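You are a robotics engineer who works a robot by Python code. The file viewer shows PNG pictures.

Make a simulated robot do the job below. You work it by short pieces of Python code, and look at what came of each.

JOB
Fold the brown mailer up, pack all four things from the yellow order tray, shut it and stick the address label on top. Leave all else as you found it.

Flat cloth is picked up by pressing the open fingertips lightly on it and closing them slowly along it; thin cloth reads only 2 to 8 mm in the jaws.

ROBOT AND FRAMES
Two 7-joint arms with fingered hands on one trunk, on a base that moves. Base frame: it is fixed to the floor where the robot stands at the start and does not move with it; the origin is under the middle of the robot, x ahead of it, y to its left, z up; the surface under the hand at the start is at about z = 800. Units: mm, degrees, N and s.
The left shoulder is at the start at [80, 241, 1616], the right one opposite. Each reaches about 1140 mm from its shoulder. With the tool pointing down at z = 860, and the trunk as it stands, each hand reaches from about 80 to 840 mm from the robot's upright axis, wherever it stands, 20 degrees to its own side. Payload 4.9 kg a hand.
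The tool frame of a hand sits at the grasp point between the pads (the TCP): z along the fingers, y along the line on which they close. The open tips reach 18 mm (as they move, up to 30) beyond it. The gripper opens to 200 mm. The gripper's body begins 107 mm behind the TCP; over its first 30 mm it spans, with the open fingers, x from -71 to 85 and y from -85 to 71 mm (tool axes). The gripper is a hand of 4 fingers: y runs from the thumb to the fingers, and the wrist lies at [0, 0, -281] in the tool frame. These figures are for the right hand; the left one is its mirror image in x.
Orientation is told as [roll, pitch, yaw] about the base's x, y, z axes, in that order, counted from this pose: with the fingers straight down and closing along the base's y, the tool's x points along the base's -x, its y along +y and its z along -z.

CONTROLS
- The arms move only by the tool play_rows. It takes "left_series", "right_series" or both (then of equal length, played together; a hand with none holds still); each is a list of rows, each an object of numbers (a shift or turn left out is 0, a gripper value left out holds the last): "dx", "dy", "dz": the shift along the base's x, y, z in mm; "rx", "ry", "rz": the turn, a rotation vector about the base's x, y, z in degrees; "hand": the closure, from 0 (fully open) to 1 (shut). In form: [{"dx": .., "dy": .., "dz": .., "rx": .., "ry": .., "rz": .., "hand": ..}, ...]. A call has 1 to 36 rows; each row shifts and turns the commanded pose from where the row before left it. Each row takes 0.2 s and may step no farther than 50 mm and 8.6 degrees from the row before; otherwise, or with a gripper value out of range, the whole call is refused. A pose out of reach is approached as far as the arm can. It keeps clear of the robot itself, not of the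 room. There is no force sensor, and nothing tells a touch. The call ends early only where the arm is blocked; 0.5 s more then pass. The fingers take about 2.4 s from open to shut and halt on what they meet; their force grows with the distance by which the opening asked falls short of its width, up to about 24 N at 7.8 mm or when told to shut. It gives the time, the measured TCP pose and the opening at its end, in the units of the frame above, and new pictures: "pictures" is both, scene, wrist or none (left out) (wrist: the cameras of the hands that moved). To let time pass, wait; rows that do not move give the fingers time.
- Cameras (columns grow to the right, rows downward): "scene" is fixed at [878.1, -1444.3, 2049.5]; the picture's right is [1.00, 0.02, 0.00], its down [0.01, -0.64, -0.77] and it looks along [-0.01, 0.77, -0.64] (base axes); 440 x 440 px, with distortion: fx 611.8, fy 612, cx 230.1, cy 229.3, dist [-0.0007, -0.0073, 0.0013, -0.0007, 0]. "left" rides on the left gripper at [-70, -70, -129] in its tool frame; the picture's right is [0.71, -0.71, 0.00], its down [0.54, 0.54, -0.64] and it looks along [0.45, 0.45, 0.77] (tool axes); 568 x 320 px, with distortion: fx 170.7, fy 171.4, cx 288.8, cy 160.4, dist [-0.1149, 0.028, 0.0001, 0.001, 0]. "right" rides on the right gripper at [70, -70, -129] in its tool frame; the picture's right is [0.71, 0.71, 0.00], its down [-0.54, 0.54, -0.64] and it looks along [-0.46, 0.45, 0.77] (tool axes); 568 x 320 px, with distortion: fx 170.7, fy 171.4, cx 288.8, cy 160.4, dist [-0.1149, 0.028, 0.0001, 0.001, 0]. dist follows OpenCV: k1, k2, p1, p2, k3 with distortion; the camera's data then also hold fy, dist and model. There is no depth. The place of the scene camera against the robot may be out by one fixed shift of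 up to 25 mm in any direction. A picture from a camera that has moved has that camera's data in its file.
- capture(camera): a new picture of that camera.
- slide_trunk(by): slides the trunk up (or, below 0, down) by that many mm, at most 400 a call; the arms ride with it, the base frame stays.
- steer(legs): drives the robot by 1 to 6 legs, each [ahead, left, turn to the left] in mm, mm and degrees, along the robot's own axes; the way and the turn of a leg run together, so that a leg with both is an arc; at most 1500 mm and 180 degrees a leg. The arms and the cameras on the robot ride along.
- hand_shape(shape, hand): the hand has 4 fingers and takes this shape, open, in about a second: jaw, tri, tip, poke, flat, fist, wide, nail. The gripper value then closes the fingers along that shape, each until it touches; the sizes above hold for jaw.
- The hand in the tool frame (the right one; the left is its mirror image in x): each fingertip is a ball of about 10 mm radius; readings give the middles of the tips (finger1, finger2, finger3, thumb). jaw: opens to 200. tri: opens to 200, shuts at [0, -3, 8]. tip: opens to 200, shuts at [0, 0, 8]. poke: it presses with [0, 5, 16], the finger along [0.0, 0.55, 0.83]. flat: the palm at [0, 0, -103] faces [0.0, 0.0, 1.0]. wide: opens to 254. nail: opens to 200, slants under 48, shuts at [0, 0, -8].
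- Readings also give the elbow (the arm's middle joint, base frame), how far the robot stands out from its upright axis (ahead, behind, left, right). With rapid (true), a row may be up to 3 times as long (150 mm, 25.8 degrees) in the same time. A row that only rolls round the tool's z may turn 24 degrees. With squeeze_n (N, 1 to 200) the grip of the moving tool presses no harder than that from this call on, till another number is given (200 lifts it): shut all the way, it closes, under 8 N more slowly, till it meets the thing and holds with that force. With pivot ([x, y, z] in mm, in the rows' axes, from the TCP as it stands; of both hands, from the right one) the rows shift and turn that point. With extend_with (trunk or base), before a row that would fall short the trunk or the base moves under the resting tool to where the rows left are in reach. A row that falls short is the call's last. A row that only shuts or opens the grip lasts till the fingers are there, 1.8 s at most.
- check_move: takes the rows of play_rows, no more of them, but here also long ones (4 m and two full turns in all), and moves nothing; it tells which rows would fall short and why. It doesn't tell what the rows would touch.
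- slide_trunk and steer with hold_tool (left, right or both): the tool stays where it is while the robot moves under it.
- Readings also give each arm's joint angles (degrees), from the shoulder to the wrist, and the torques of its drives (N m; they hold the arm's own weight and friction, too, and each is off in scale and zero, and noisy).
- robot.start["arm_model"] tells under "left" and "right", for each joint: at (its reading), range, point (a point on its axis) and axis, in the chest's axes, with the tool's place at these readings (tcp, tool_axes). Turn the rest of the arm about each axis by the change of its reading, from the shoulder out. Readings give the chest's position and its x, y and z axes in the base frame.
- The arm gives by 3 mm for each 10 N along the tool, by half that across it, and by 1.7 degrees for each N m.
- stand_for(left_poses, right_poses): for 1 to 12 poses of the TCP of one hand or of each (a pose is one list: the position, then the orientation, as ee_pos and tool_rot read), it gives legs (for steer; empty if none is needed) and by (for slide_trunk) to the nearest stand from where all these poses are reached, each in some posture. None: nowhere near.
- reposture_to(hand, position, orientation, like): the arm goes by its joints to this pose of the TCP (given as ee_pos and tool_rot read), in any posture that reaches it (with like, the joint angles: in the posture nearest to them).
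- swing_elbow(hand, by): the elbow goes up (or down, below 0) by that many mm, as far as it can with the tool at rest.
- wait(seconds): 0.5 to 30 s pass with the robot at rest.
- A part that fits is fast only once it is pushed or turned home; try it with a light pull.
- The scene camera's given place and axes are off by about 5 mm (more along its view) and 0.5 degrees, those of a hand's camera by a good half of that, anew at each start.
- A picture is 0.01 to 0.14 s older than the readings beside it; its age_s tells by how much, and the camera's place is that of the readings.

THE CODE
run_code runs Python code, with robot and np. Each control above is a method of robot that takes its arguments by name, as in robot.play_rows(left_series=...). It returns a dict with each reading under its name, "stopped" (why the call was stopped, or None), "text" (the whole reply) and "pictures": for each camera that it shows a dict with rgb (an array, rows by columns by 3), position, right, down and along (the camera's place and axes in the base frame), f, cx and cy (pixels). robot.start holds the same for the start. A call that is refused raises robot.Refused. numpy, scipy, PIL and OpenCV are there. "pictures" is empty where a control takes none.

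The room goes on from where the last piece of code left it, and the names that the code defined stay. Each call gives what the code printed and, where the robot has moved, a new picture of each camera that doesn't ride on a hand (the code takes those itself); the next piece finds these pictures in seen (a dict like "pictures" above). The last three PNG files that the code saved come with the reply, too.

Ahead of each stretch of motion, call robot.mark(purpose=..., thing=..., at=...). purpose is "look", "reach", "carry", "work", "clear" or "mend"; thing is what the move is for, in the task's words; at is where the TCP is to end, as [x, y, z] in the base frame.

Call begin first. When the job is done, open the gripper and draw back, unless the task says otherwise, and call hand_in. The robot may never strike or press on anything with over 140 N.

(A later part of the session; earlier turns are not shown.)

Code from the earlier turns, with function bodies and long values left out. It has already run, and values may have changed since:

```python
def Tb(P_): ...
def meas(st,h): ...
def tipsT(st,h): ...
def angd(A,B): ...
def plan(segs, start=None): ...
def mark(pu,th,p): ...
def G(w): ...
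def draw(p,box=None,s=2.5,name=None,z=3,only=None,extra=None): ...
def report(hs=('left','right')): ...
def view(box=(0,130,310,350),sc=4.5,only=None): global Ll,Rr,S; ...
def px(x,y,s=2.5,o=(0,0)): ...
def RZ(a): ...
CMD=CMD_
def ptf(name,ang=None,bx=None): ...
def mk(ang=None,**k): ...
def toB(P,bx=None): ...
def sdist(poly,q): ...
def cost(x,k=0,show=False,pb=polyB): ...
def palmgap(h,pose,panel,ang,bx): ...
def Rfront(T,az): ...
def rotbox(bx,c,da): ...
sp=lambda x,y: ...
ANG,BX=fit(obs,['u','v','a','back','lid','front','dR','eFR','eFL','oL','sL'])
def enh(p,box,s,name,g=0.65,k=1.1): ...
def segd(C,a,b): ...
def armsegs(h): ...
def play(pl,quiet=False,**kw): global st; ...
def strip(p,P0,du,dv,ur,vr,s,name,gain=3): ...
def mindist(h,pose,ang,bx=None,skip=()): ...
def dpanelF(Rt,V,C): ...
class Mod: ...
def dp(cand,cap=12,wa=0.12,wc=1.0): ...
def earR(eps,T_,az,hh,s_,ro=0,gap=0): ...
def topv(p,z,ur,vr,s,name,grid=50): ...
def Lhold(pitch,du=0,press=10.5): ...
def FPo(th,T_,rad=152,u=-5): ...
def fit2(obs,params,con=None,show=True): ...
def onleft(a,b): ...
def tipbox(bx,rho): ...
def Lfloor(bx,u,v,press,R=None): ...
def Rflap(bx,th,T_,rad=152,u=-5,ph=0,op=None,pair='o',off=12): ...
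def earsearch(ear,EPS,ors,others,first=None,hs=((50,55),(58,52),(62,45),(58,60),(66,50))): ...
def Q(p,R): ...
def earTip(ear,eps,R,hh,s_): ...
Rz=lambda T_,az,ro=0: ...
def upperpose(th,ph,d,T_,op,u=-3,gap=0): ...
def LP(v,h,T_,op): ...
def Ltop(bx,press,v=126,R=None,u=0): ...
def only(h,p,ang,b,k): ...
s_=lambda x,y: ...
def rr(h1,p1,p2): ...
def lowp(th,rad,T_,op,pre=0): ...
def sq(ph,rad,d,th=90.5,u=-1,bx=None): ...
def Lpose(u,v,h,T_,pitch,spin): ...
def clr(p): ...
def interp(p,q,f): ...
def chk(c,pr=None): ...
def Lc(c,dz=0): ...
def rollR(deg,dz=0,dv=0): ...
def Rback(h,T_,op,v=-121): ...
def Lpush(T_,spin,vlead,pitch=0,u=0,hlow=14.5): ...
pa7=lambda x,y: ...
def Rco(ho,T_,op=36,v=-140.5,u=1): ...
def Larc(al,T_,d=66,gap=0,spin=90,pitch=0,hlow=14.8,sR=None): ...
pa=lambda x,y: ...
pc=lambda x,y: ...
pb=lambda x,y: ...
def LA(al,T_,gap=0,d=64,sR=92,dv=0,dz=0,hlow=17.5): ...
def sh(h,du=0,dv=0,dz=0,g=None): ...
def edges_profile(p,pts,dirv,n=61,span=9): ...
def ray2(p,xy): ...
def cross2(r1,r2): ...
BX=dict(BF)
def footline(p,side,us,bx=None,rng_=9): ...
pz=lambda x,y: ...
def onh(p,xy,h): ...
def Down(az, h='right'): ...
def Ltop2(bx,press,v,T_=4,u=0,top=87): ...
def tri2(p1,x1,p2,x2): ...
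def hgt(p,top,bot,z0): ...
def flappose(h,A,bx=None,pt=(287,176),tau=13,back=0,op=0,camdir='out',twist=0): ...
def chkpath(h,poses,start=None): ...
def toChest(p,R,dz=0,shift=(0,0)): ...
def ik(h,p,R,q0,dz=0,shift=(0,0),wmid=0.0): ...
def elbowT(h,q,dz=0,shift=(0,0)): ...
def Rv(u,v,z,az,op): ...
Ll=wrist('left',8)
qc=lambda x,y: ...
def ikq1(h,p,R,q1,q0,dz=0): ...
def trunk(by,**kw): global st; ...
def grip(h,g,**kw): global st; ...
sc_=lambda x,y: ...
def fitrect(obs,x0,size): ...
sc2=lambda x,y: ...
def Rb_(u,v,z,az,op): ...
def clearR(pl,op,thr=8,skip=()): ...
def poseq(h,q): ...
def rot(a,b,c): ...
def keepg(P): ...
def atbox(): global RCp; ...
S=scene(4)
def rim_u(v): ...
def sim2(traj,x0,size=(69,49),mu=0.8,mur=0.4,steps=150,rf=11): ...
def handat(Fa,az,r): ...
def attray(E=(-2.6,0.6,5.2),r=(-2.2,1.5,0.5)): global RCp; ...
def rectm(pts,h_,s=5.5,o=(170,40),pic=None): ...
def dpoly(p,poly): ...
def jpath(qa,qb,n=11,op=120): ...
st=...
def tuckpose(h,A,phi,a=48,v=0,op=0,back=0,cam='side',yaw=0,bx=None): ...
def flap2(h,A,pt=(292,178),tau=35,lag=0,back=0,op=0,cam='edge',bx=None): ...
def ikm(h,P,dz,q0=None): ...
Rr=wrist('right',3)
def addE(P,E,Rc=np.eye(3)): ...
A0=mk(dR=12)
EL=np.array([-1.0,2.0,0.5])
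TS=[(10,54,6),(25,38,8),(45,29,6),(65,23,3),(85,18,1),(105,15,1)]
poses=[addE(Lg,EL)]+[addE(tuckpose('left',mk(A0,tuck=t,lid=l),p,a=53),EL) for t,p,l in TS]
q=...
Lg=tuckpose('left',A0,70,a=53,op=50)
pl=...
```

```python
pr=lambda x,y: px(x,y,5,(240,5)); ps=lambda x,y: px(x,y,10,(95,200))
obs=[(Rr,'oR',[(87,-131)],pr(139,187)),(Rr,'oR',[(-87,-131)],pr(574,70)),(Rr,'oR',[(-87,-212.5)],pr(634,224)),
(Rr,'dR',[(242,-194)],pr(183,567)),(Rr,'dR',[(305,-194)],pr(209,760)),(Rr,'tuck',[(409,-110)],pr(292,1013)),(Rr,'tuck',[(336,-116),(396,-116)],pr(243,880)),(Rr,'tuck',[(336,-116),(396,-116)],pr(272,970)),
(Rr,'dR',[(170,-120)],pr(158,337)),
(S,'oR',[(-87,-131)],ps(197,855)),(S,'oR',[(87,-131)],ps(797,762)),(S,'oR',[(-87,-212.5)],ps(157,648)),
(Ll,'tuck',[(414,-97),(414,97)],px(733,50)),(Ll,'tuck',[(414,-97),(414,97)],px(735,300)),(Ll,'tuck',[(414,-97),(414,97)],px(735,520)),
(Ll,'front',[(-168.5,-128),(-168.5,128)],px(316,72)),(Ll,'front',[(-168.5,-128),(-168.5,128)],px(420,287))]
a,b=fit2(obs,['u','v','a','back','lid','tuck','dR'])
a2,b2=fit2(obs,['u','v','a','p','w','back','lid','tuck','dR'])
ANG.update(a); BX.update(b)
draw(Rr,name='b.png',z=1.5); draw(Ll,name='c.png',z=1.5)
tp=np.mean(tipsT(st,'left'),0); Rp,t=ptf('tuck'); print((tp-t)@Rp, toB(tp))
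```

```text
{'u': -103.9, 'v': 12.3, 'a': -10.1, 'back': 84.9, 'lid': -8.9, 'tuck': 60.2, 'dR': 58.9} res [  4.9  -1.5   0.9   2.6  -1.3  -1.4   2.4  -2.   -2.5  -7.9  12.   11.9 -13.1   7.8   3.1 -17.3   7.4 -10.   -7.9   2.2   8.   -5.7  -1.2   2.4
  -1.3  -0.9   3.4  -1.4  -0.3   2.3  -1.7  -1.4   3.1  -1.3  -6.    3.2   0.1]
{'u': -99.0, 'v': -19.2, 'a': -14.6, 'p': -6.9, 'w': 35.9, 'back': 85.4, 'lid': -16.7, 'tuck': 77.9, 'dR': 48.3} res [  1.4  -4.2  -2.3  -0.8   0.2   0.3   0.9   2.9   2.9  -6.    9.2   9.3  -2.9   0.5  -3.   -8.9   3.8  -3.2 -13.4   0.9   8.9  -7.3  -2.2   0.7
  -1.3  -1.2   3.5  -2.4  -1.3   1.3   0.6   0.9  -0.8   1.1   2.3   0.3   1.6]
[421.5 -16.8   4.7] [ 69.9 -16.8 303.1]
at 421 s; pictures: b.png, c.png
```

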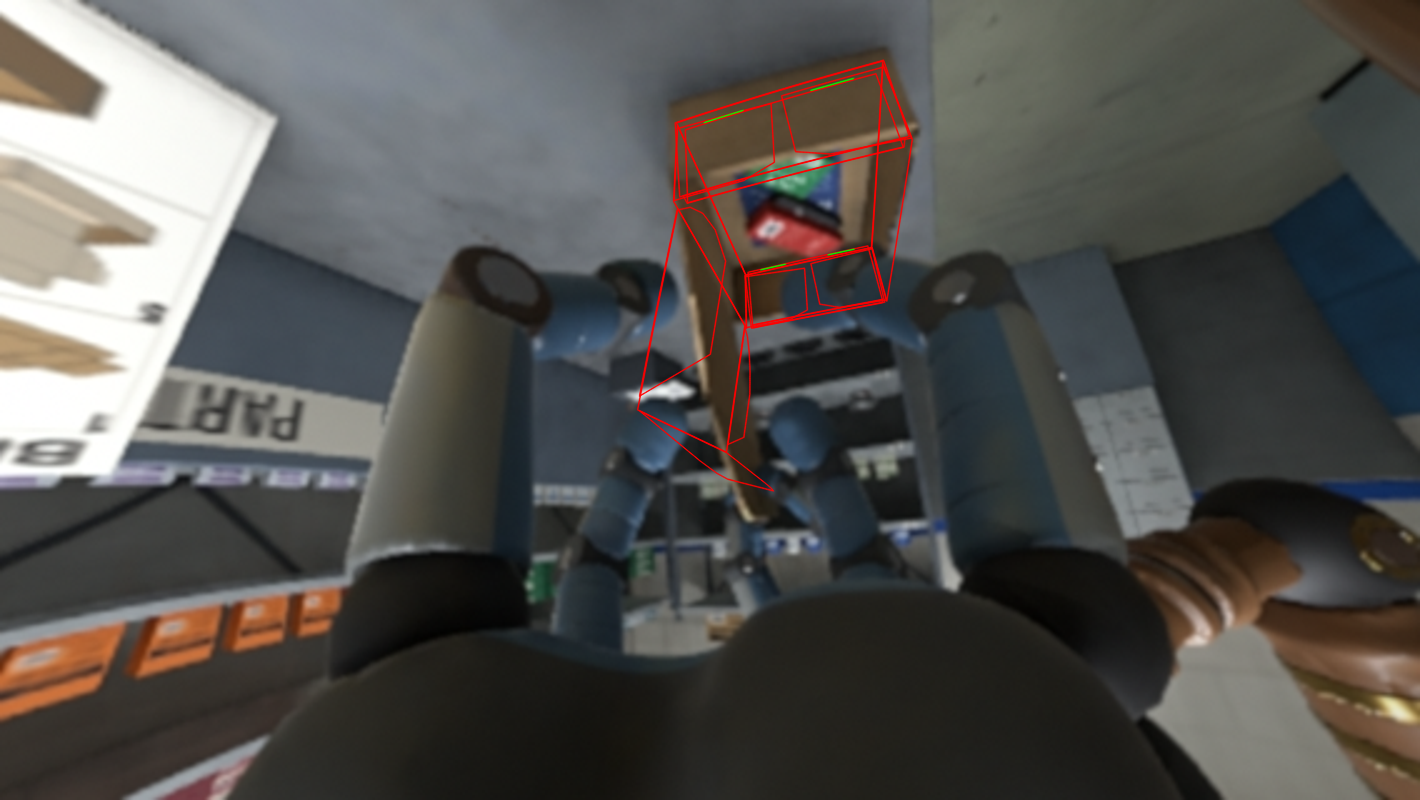

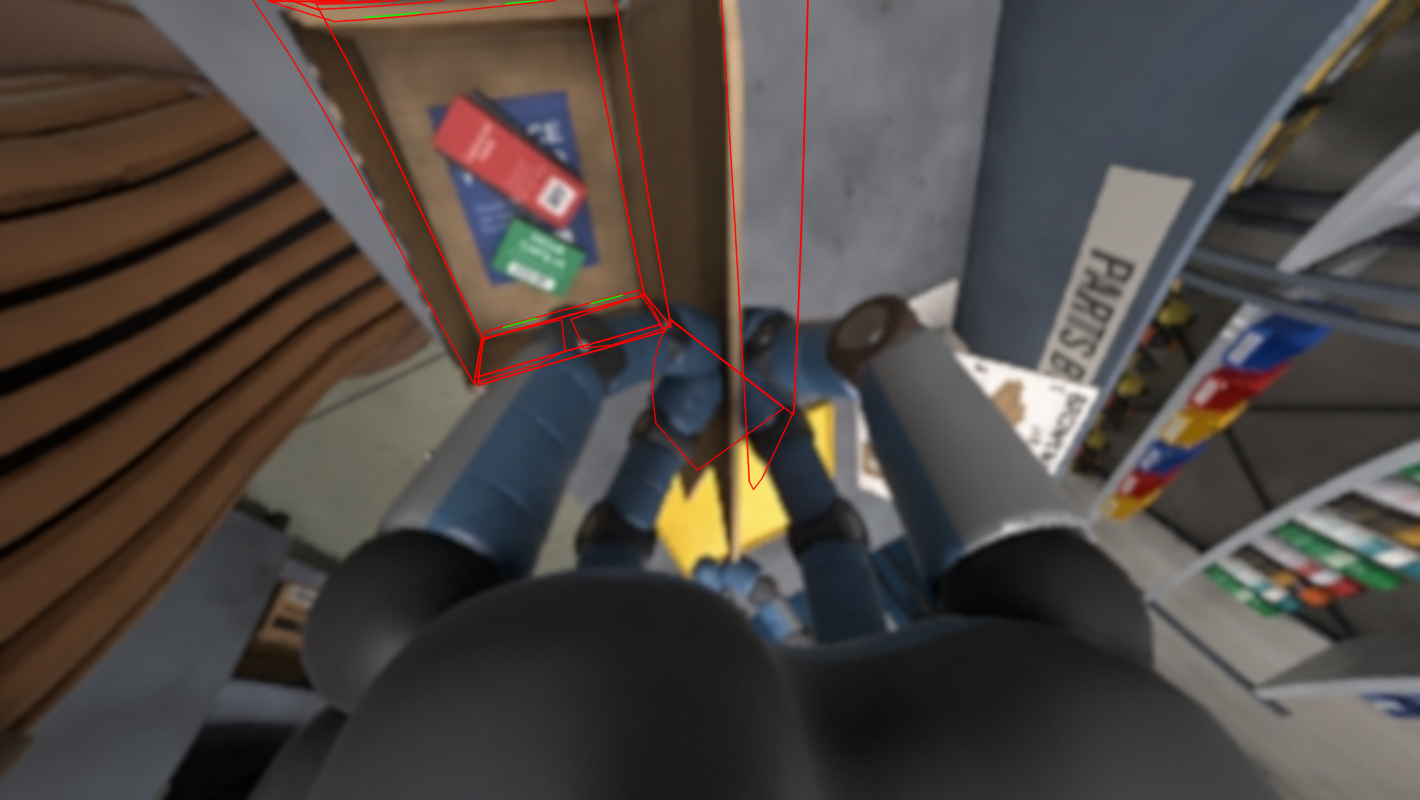

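```python
ANG.update(back=88,lid=6,tuck=8,dR=12); BX.update(u=-102,v=0,a=-14.4)
ob=[obs[i] for i in (0,1,2,9,10,11,15,16)]
a,b=fit2(ob,['u','v','a']); BX.update(b)
a2,b2=fit2(ob,['u','v','a','p','w'])
ob=[obs[i] for i in (3,4,5,6,7,8)]
a,b=fit2(ob,['back','lid','tuck','dR']); ANG.update(a)
draw(Rr,(240,5,400,225),5,name='b.png',z=1.5); draw(Ll,name='c.png',z=1.5)
tp=np.mean(tipsT(st,'left'),0); Rp,t=ptf('tuck'); print((tp-t)@Rp, toB(tp))
```

```text
{'u': -104.2, 'v': -0.9, 'a': -12.5} res [-0.1  0.6  0.4 -0.   0.3  0.2 -0.3 -0.4 -0.3  0.4 -0.1 -0.1 -0.3  0.2  0.1  0.3 -0.5 -0.4  0.3 -0.3]
{'u': -102.9, 'v': -1.9, 'a': -13.1, 'p': -1.3, 'w': 3.3} res [ 0.1  0.2  0.2 -0.2  0.1  0.1 -0.4  0.1  0.1  0.3 -0.2 -0.1  0.1 -0.1 -0.   0.3 -0.1 -0.1 -0.  -0.2]
{'back': 82.0, 'lid': -7.5, 'tuck': 63.9, 'dR': 77.1} res [ -4.2  12.5  15.8 -10.2   7.6   6.8 -20.3   8.7 -15.   -8.8   1.9   2.5  -5.1  -3.4]
[430.3  -0.8   7. ] [ 68.1  -0.8 303.1]
at 421 s; pictures: b.png, c.png
```

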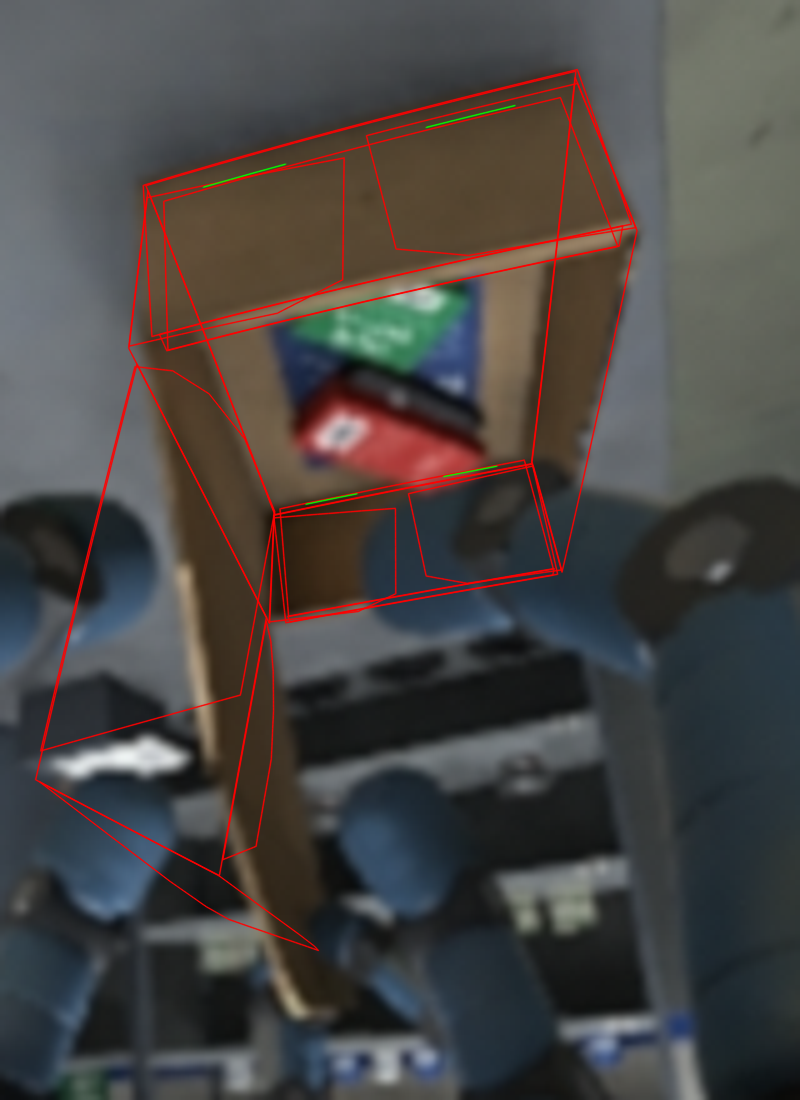

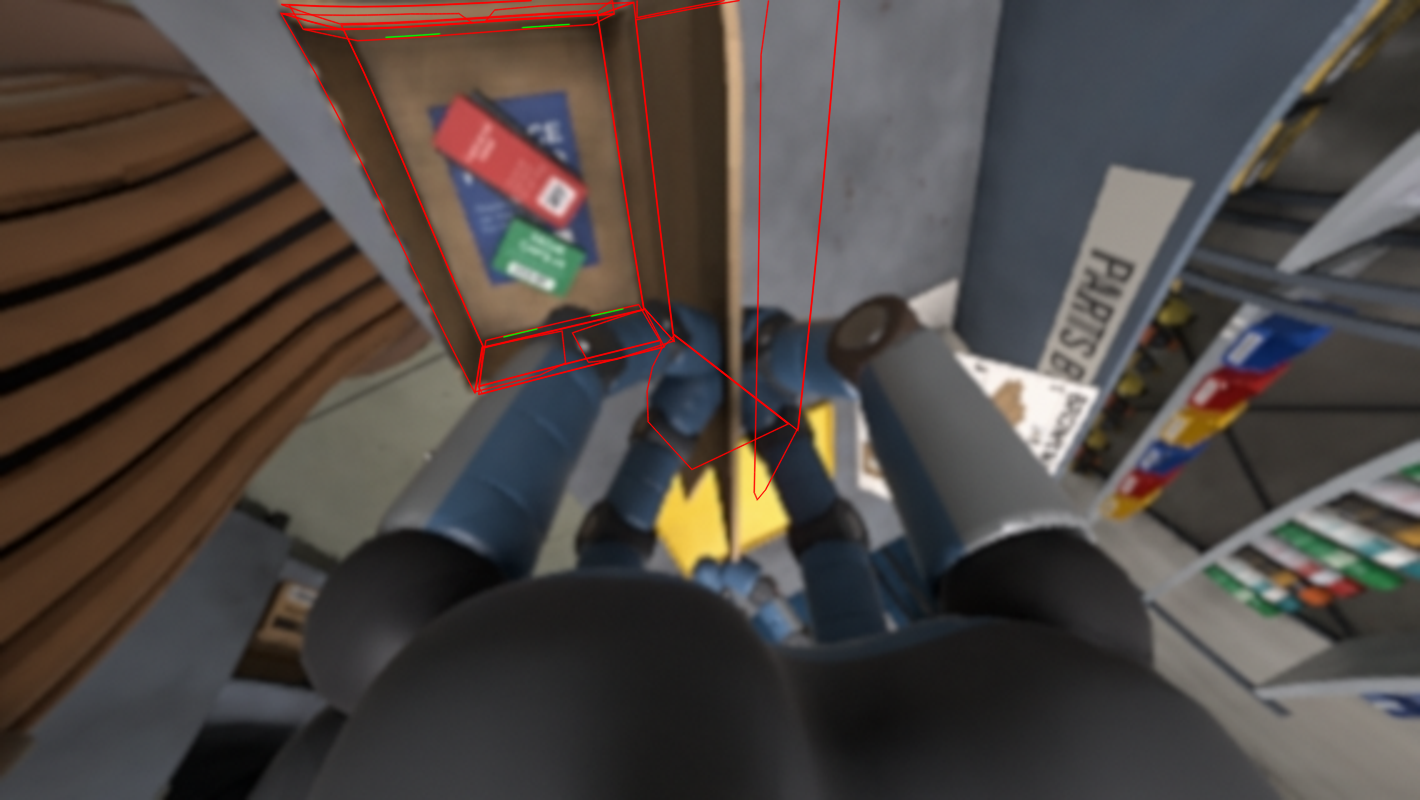

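```python
ANG.update(back=88,lid=6,tuck=8,dR=12)
ob=[(Rr,'dR',[(305,-194)],pr(183,567)),(Rr,'dR',[(326,-120)],pr(211,762))]+[obs[i] for i in (5,6,7,8,12,13,14)]
a,b=fit2(ob,['back','lid','tuck','dR']); ANG.update(a)
draw(Rr,(240,5,400,225),5,name='b.png',z=1.5); draw(Ll,name='c.png',z=1.5)
tp=np.mean(tipsT(st,'left'),0); Rp,t=ptf('tuck'); print((tp-t)@Rp, toB(tp))
```

```text
{'back': 90.5, 'lid': 1.4, 'tuck': 11.0, 'dR': 13.2} res [-0.1  0.  -0.  -3.9  1.8 -0.4 -3.7  1.6 -0.4  0.9  0.9  3.7 -1.2  0.8  0.6 -0.4 -1.7]
[389.   -0.8   1.4] [ 68.1  -0.8 303.1]
at 421 s; pictures: b.png, c.png
```

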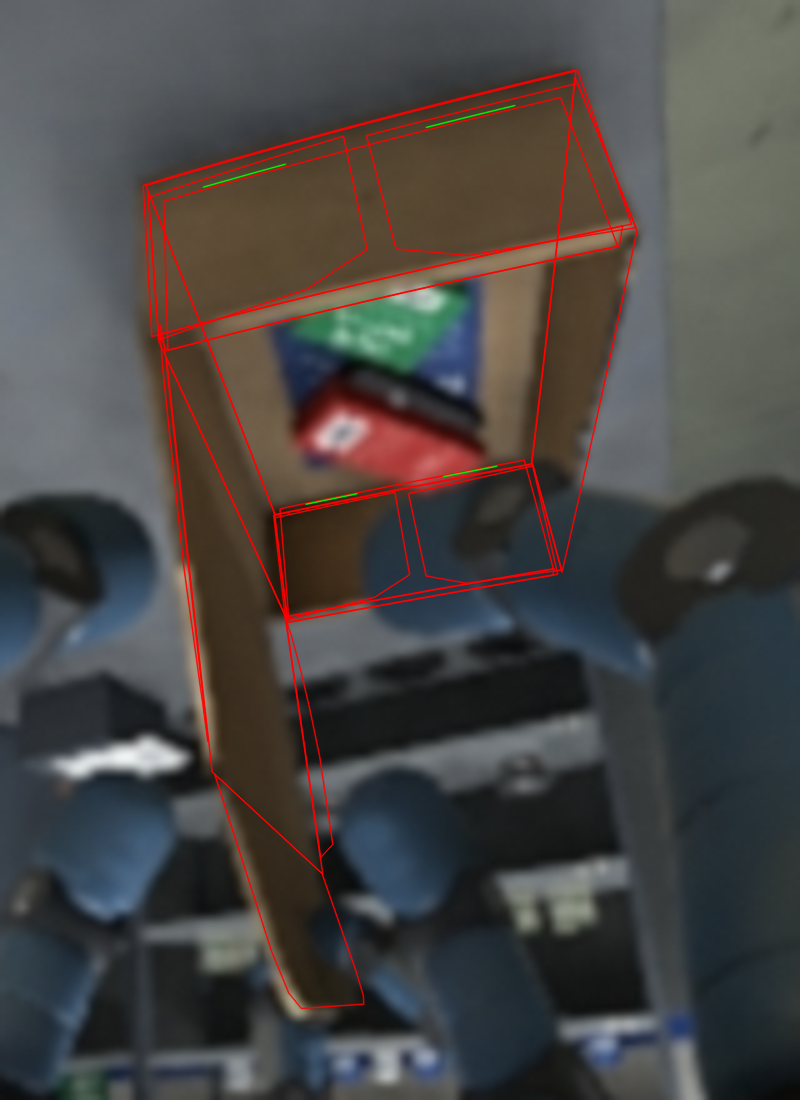

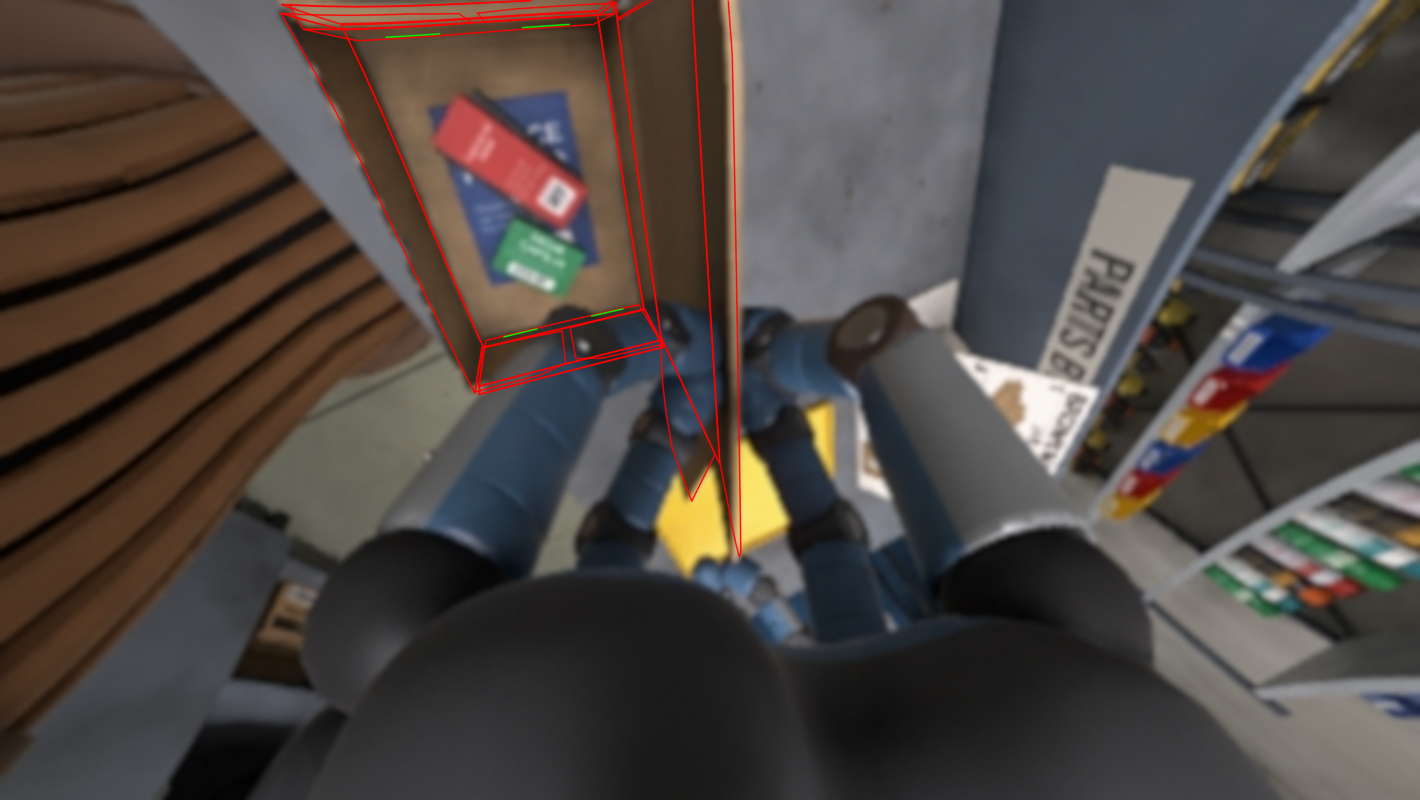

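```python
Pm=tuckpose('left',ANG,68,a=53); off=CMD['left'][0]-Pm[0]; print(off, angd(Pm[1],CMD['left'][1]))
def tk(t,s,phi,op=0,back=0):
    bk=min(90,s-1) if s>88 else 87
    return addE(tuckpose('left',mk(tuck=t,back=bk,lid=s-bk),phi,a=53,op=op,back=back),off)
TS=[(22,99,48),(40,100,36),(60,96,26),(80,91,18),(104,86,8)]
print(chkpath('left',[tk(*x) for x in TS]))
pl=plan([dict(left=tk(*x),v=10,w=5) for x in TS[:3]]); print(len(pl['left']))
mark('work','tuck of the mailer lid',tk(*TS[2])[0])
play(pl,quiet=True); report(('left',))
ANG.update(back=90,lid=6,tuck=60)
view((40,60,280,300),4.5); draw(Rr,(200,5,420,245),4.5,name='b.png',z=1.5)
```

```text
[0.2 0.4 1.5] 1.855133636554594
every row is in reach
left 
10
left pos [-91.   -3.4 278.8] err [-0.4  0.1  2.1] rot [ 0.   0.2 -0.2] w 9.8 F [ 2.4 -2.9 -6.7] 
   q [-84.9, -31.5, 22.2, 119.2, -47.2, -57.3, -62.9] tips [[-11.1, 1.2, 6.3], [-0.7, 11.4, 6.0], [10.1, -1.0, 7.3], [1.0, -11.4, 6.0]]
at 424 s; pictures: scene, a.png, c.png, b.png
```

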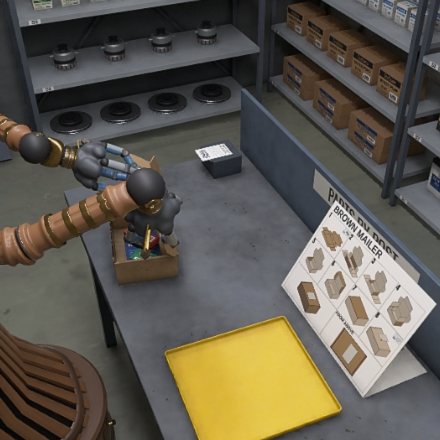

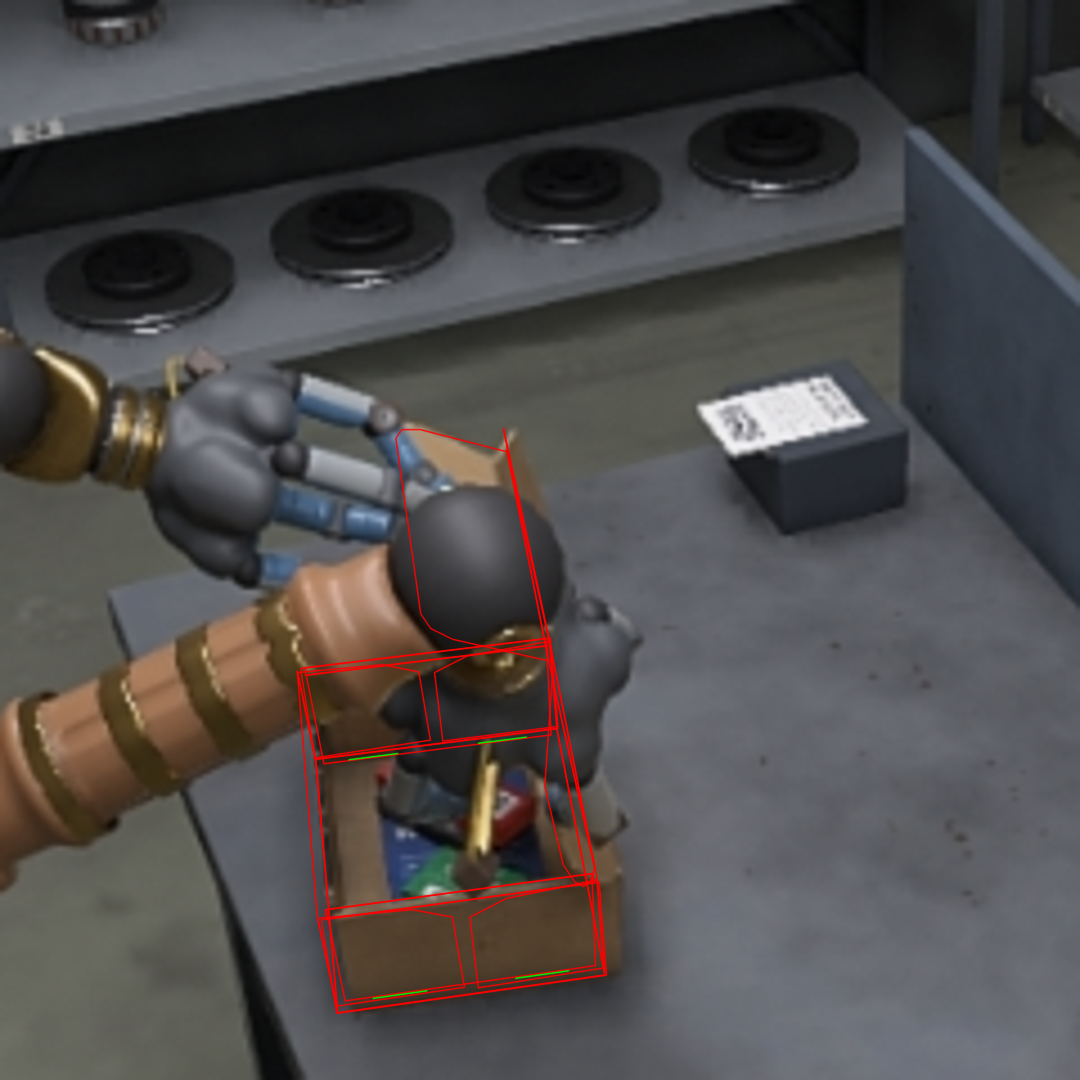

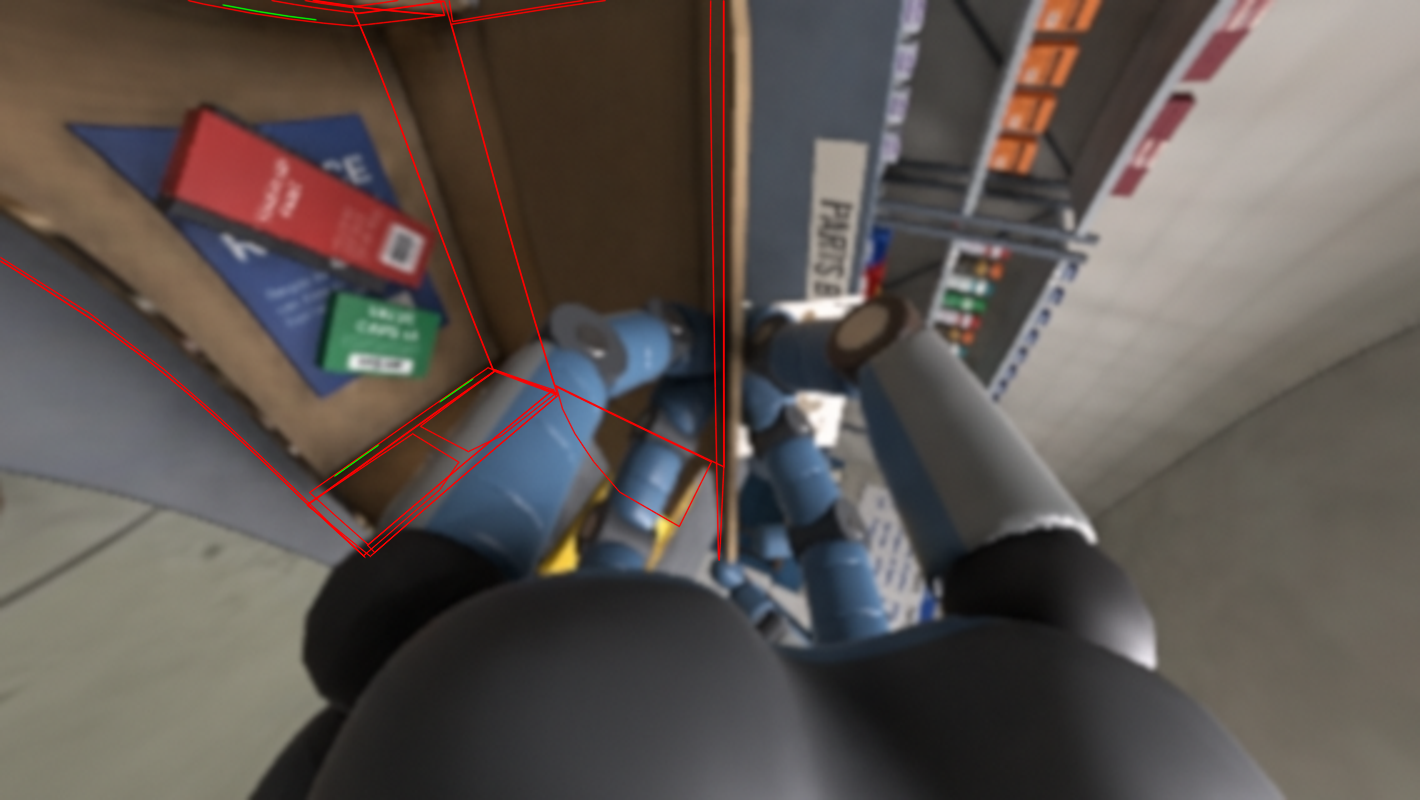

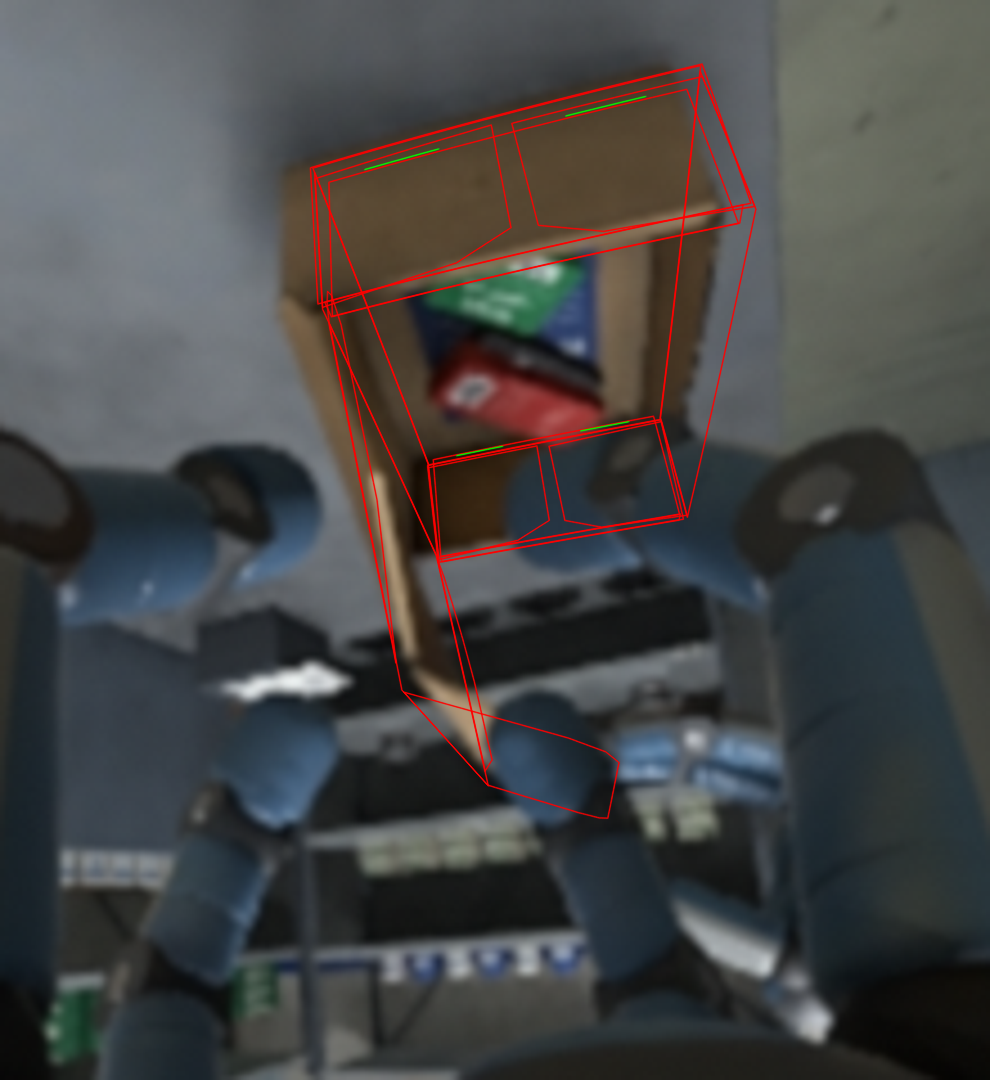

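```python
pr=lambda x,y: px(x,y,4.5,(200,5)); ps=lambda x,y: px(x,y,4.5,(40,60))
ob=[(Rr,'oR',[(87,-131)],pr(282,172)),(Rr,'oR',[(-87,-131)],pr(668,68)),(Rr,'oR',[(-87,-212.5)],pr(722,207)),(S,'oR',[(87,-131)],ps(621,972)),(S,'oR',[(-87,-131)],ps(349,1011)),(Rr,'oL',[(87,131)],pr(413,462))]
a,b=fit2(ob,['u','v','a']); BX.update(b)
ob=[(Rr,'dR',[(305,-194)],pr(377,474)),(Rr,'dR',[(326,-120)],pr(410,655)),(Rr,'dR',[(170,-120)],pr(287,315)),(Ll,'tuck',[(414,-97),(414,97)],px(740,100)),(Ll,'tuck',[(414,-97),(414,97)],px(733,500)),(S,'tuck',[(409,110)],ps(403,425)),(S,'lid',[(336,119)],ps(497,450))]
a,b=fit2(ob,['back','lid','tuck','dR']); ANG.update(a)
tp=np.mean(tipsT(st,'left'),0); Rp,t=ptf('tuck'); print((tp-t)@Rp, toB(tp))
draw(Rr,(200,5,420,245),4.5,name='b.png',z=1.5); draw(S,(90,130,200,300),6,name='a.png',z=1.5)
```

```text
{'u': -93.6, 'v': -4.5, 'a': -12.5} res [ 0.3  0.5  0.4  0.2  0.8  0.6 -0.3 -0.2 -0.1 -0.3 -0.2 -0.3 -0.3 -0.6 -0.7  0.8 -0.5 -0.2]
{'back': 86.3, 'lid': 17.5, 'tuck': 42.6, 'dR': 13.2} res [ 0.8 -0.3  0.1 -1.4  0.3 -0.7  3.1 -1.3  0.6 -0.1  0.2  1.   0.1  0.6 -1.2  0.4  0.1]
[388.3   1.7   1. ] [  8.    1.7 275.8]
at 424 s; pictures: b.png, a.png
```

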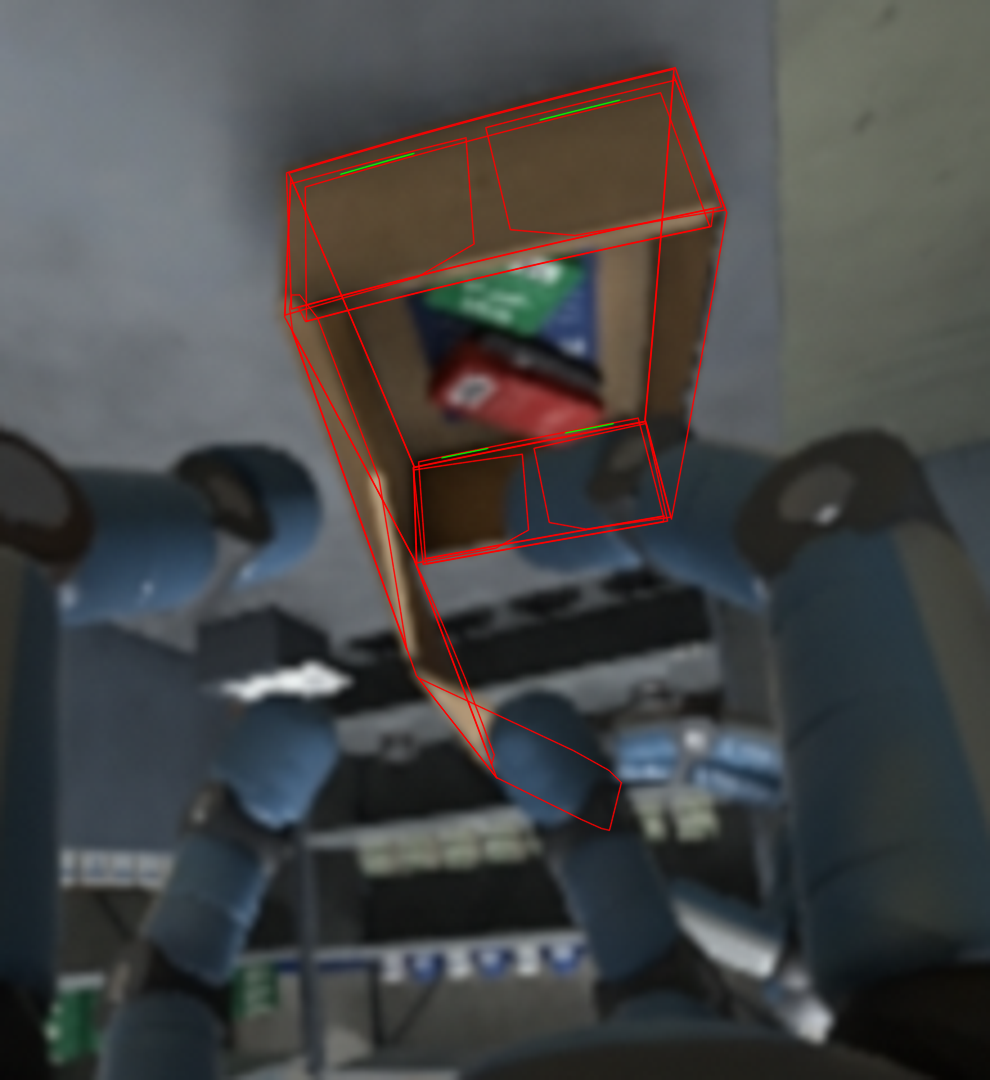

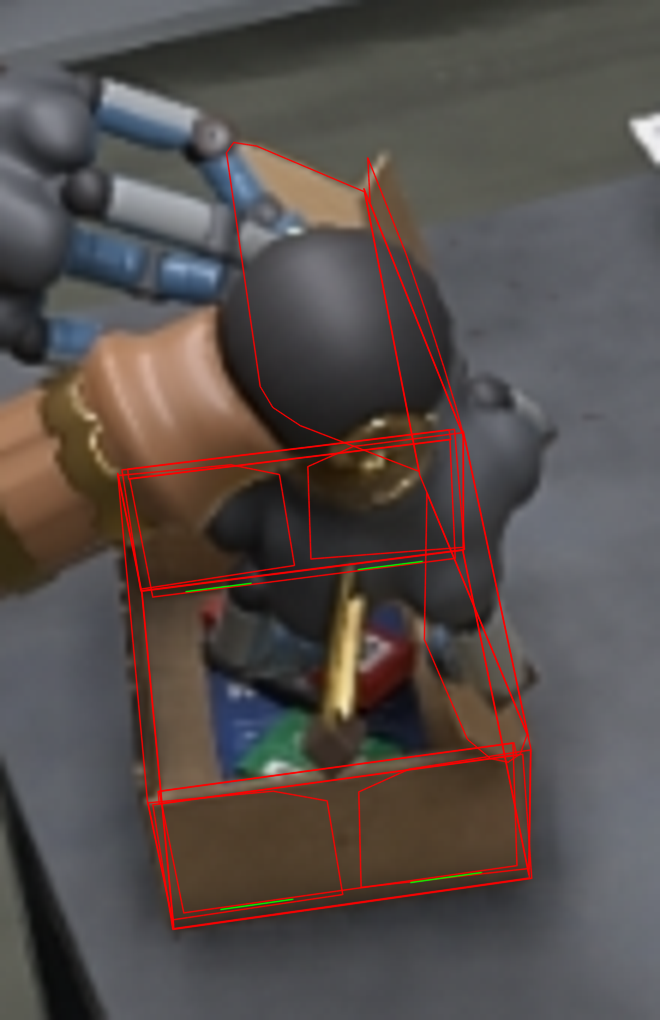

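```python
Pm=tuckpose('left',ANG,26,a=52.3); off=CMD['left'][0]-Pm[0]; print(off, angd(Pm[1],CMD['left'][1]))
def tk(t,s,phi,op=0,back=0): return addE(tuckpose('left',mk(tuck=t,back=86,lid=s-86),phi,a=52.3,op=op,back=back),off)
TS=[(60,99,19),(80,93,12),(104,88,4)]
print(chkpath('left',[tk(*x) for x in TS]))
pl=plan([dict(left=tk(*x),v=9,w=5) for x in TS]); print(len(pl['left']))
print([mindist('left',tk(*x),mk(tuck=x[0],back=86,lid=x[1]-86),BX,skip=['tuck']) for x in TS])
mark('work','tuck of the mailer lid',tk(*TS[2])[0])
play(pl,quiet=True); report(('left',))
ANG.update(back=86,lid=2,tuck=104)
view((90,130,200,300),6); draw(Rr,(200,5,420,245),4.5,name='b.png',z=1.5)
tp=np.mean(tipsT(st,'left'),0); Rp,t=ptf('tuck'); print((tp-t)@Rp, toB(tp))
```

```text
[ 1.7  1.3 -1.8] 0.060877601283217106
every row is in reach
left 
8
[(38.3, 'f1tip', 'lid'), (37.7, 'thtip', 'lid'), (36.1, 'f3tip', 'lid')]
left pos [-52.2 -10.6 243.8] err [1.2 1.1 4.8] rot [-0.4 -1.  -0.4] w 10.0 F [  0.7  -4.1 -15.4] 
   q [-86.1, -25.8, 22.4, 95.3, -91.4, -51.3, -23.4] tips [[-11.8, 1.6, 8.1], [-0.7, 11.4, 6.0], [11.0, -3.5, 6.7], [1.0, -11.4, 6.0]]
[385.6   3.3  -1.4] [ 48.4   3.3 243.7]
at 426 s; pictures: scene, a.png, c.png, b.png
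```

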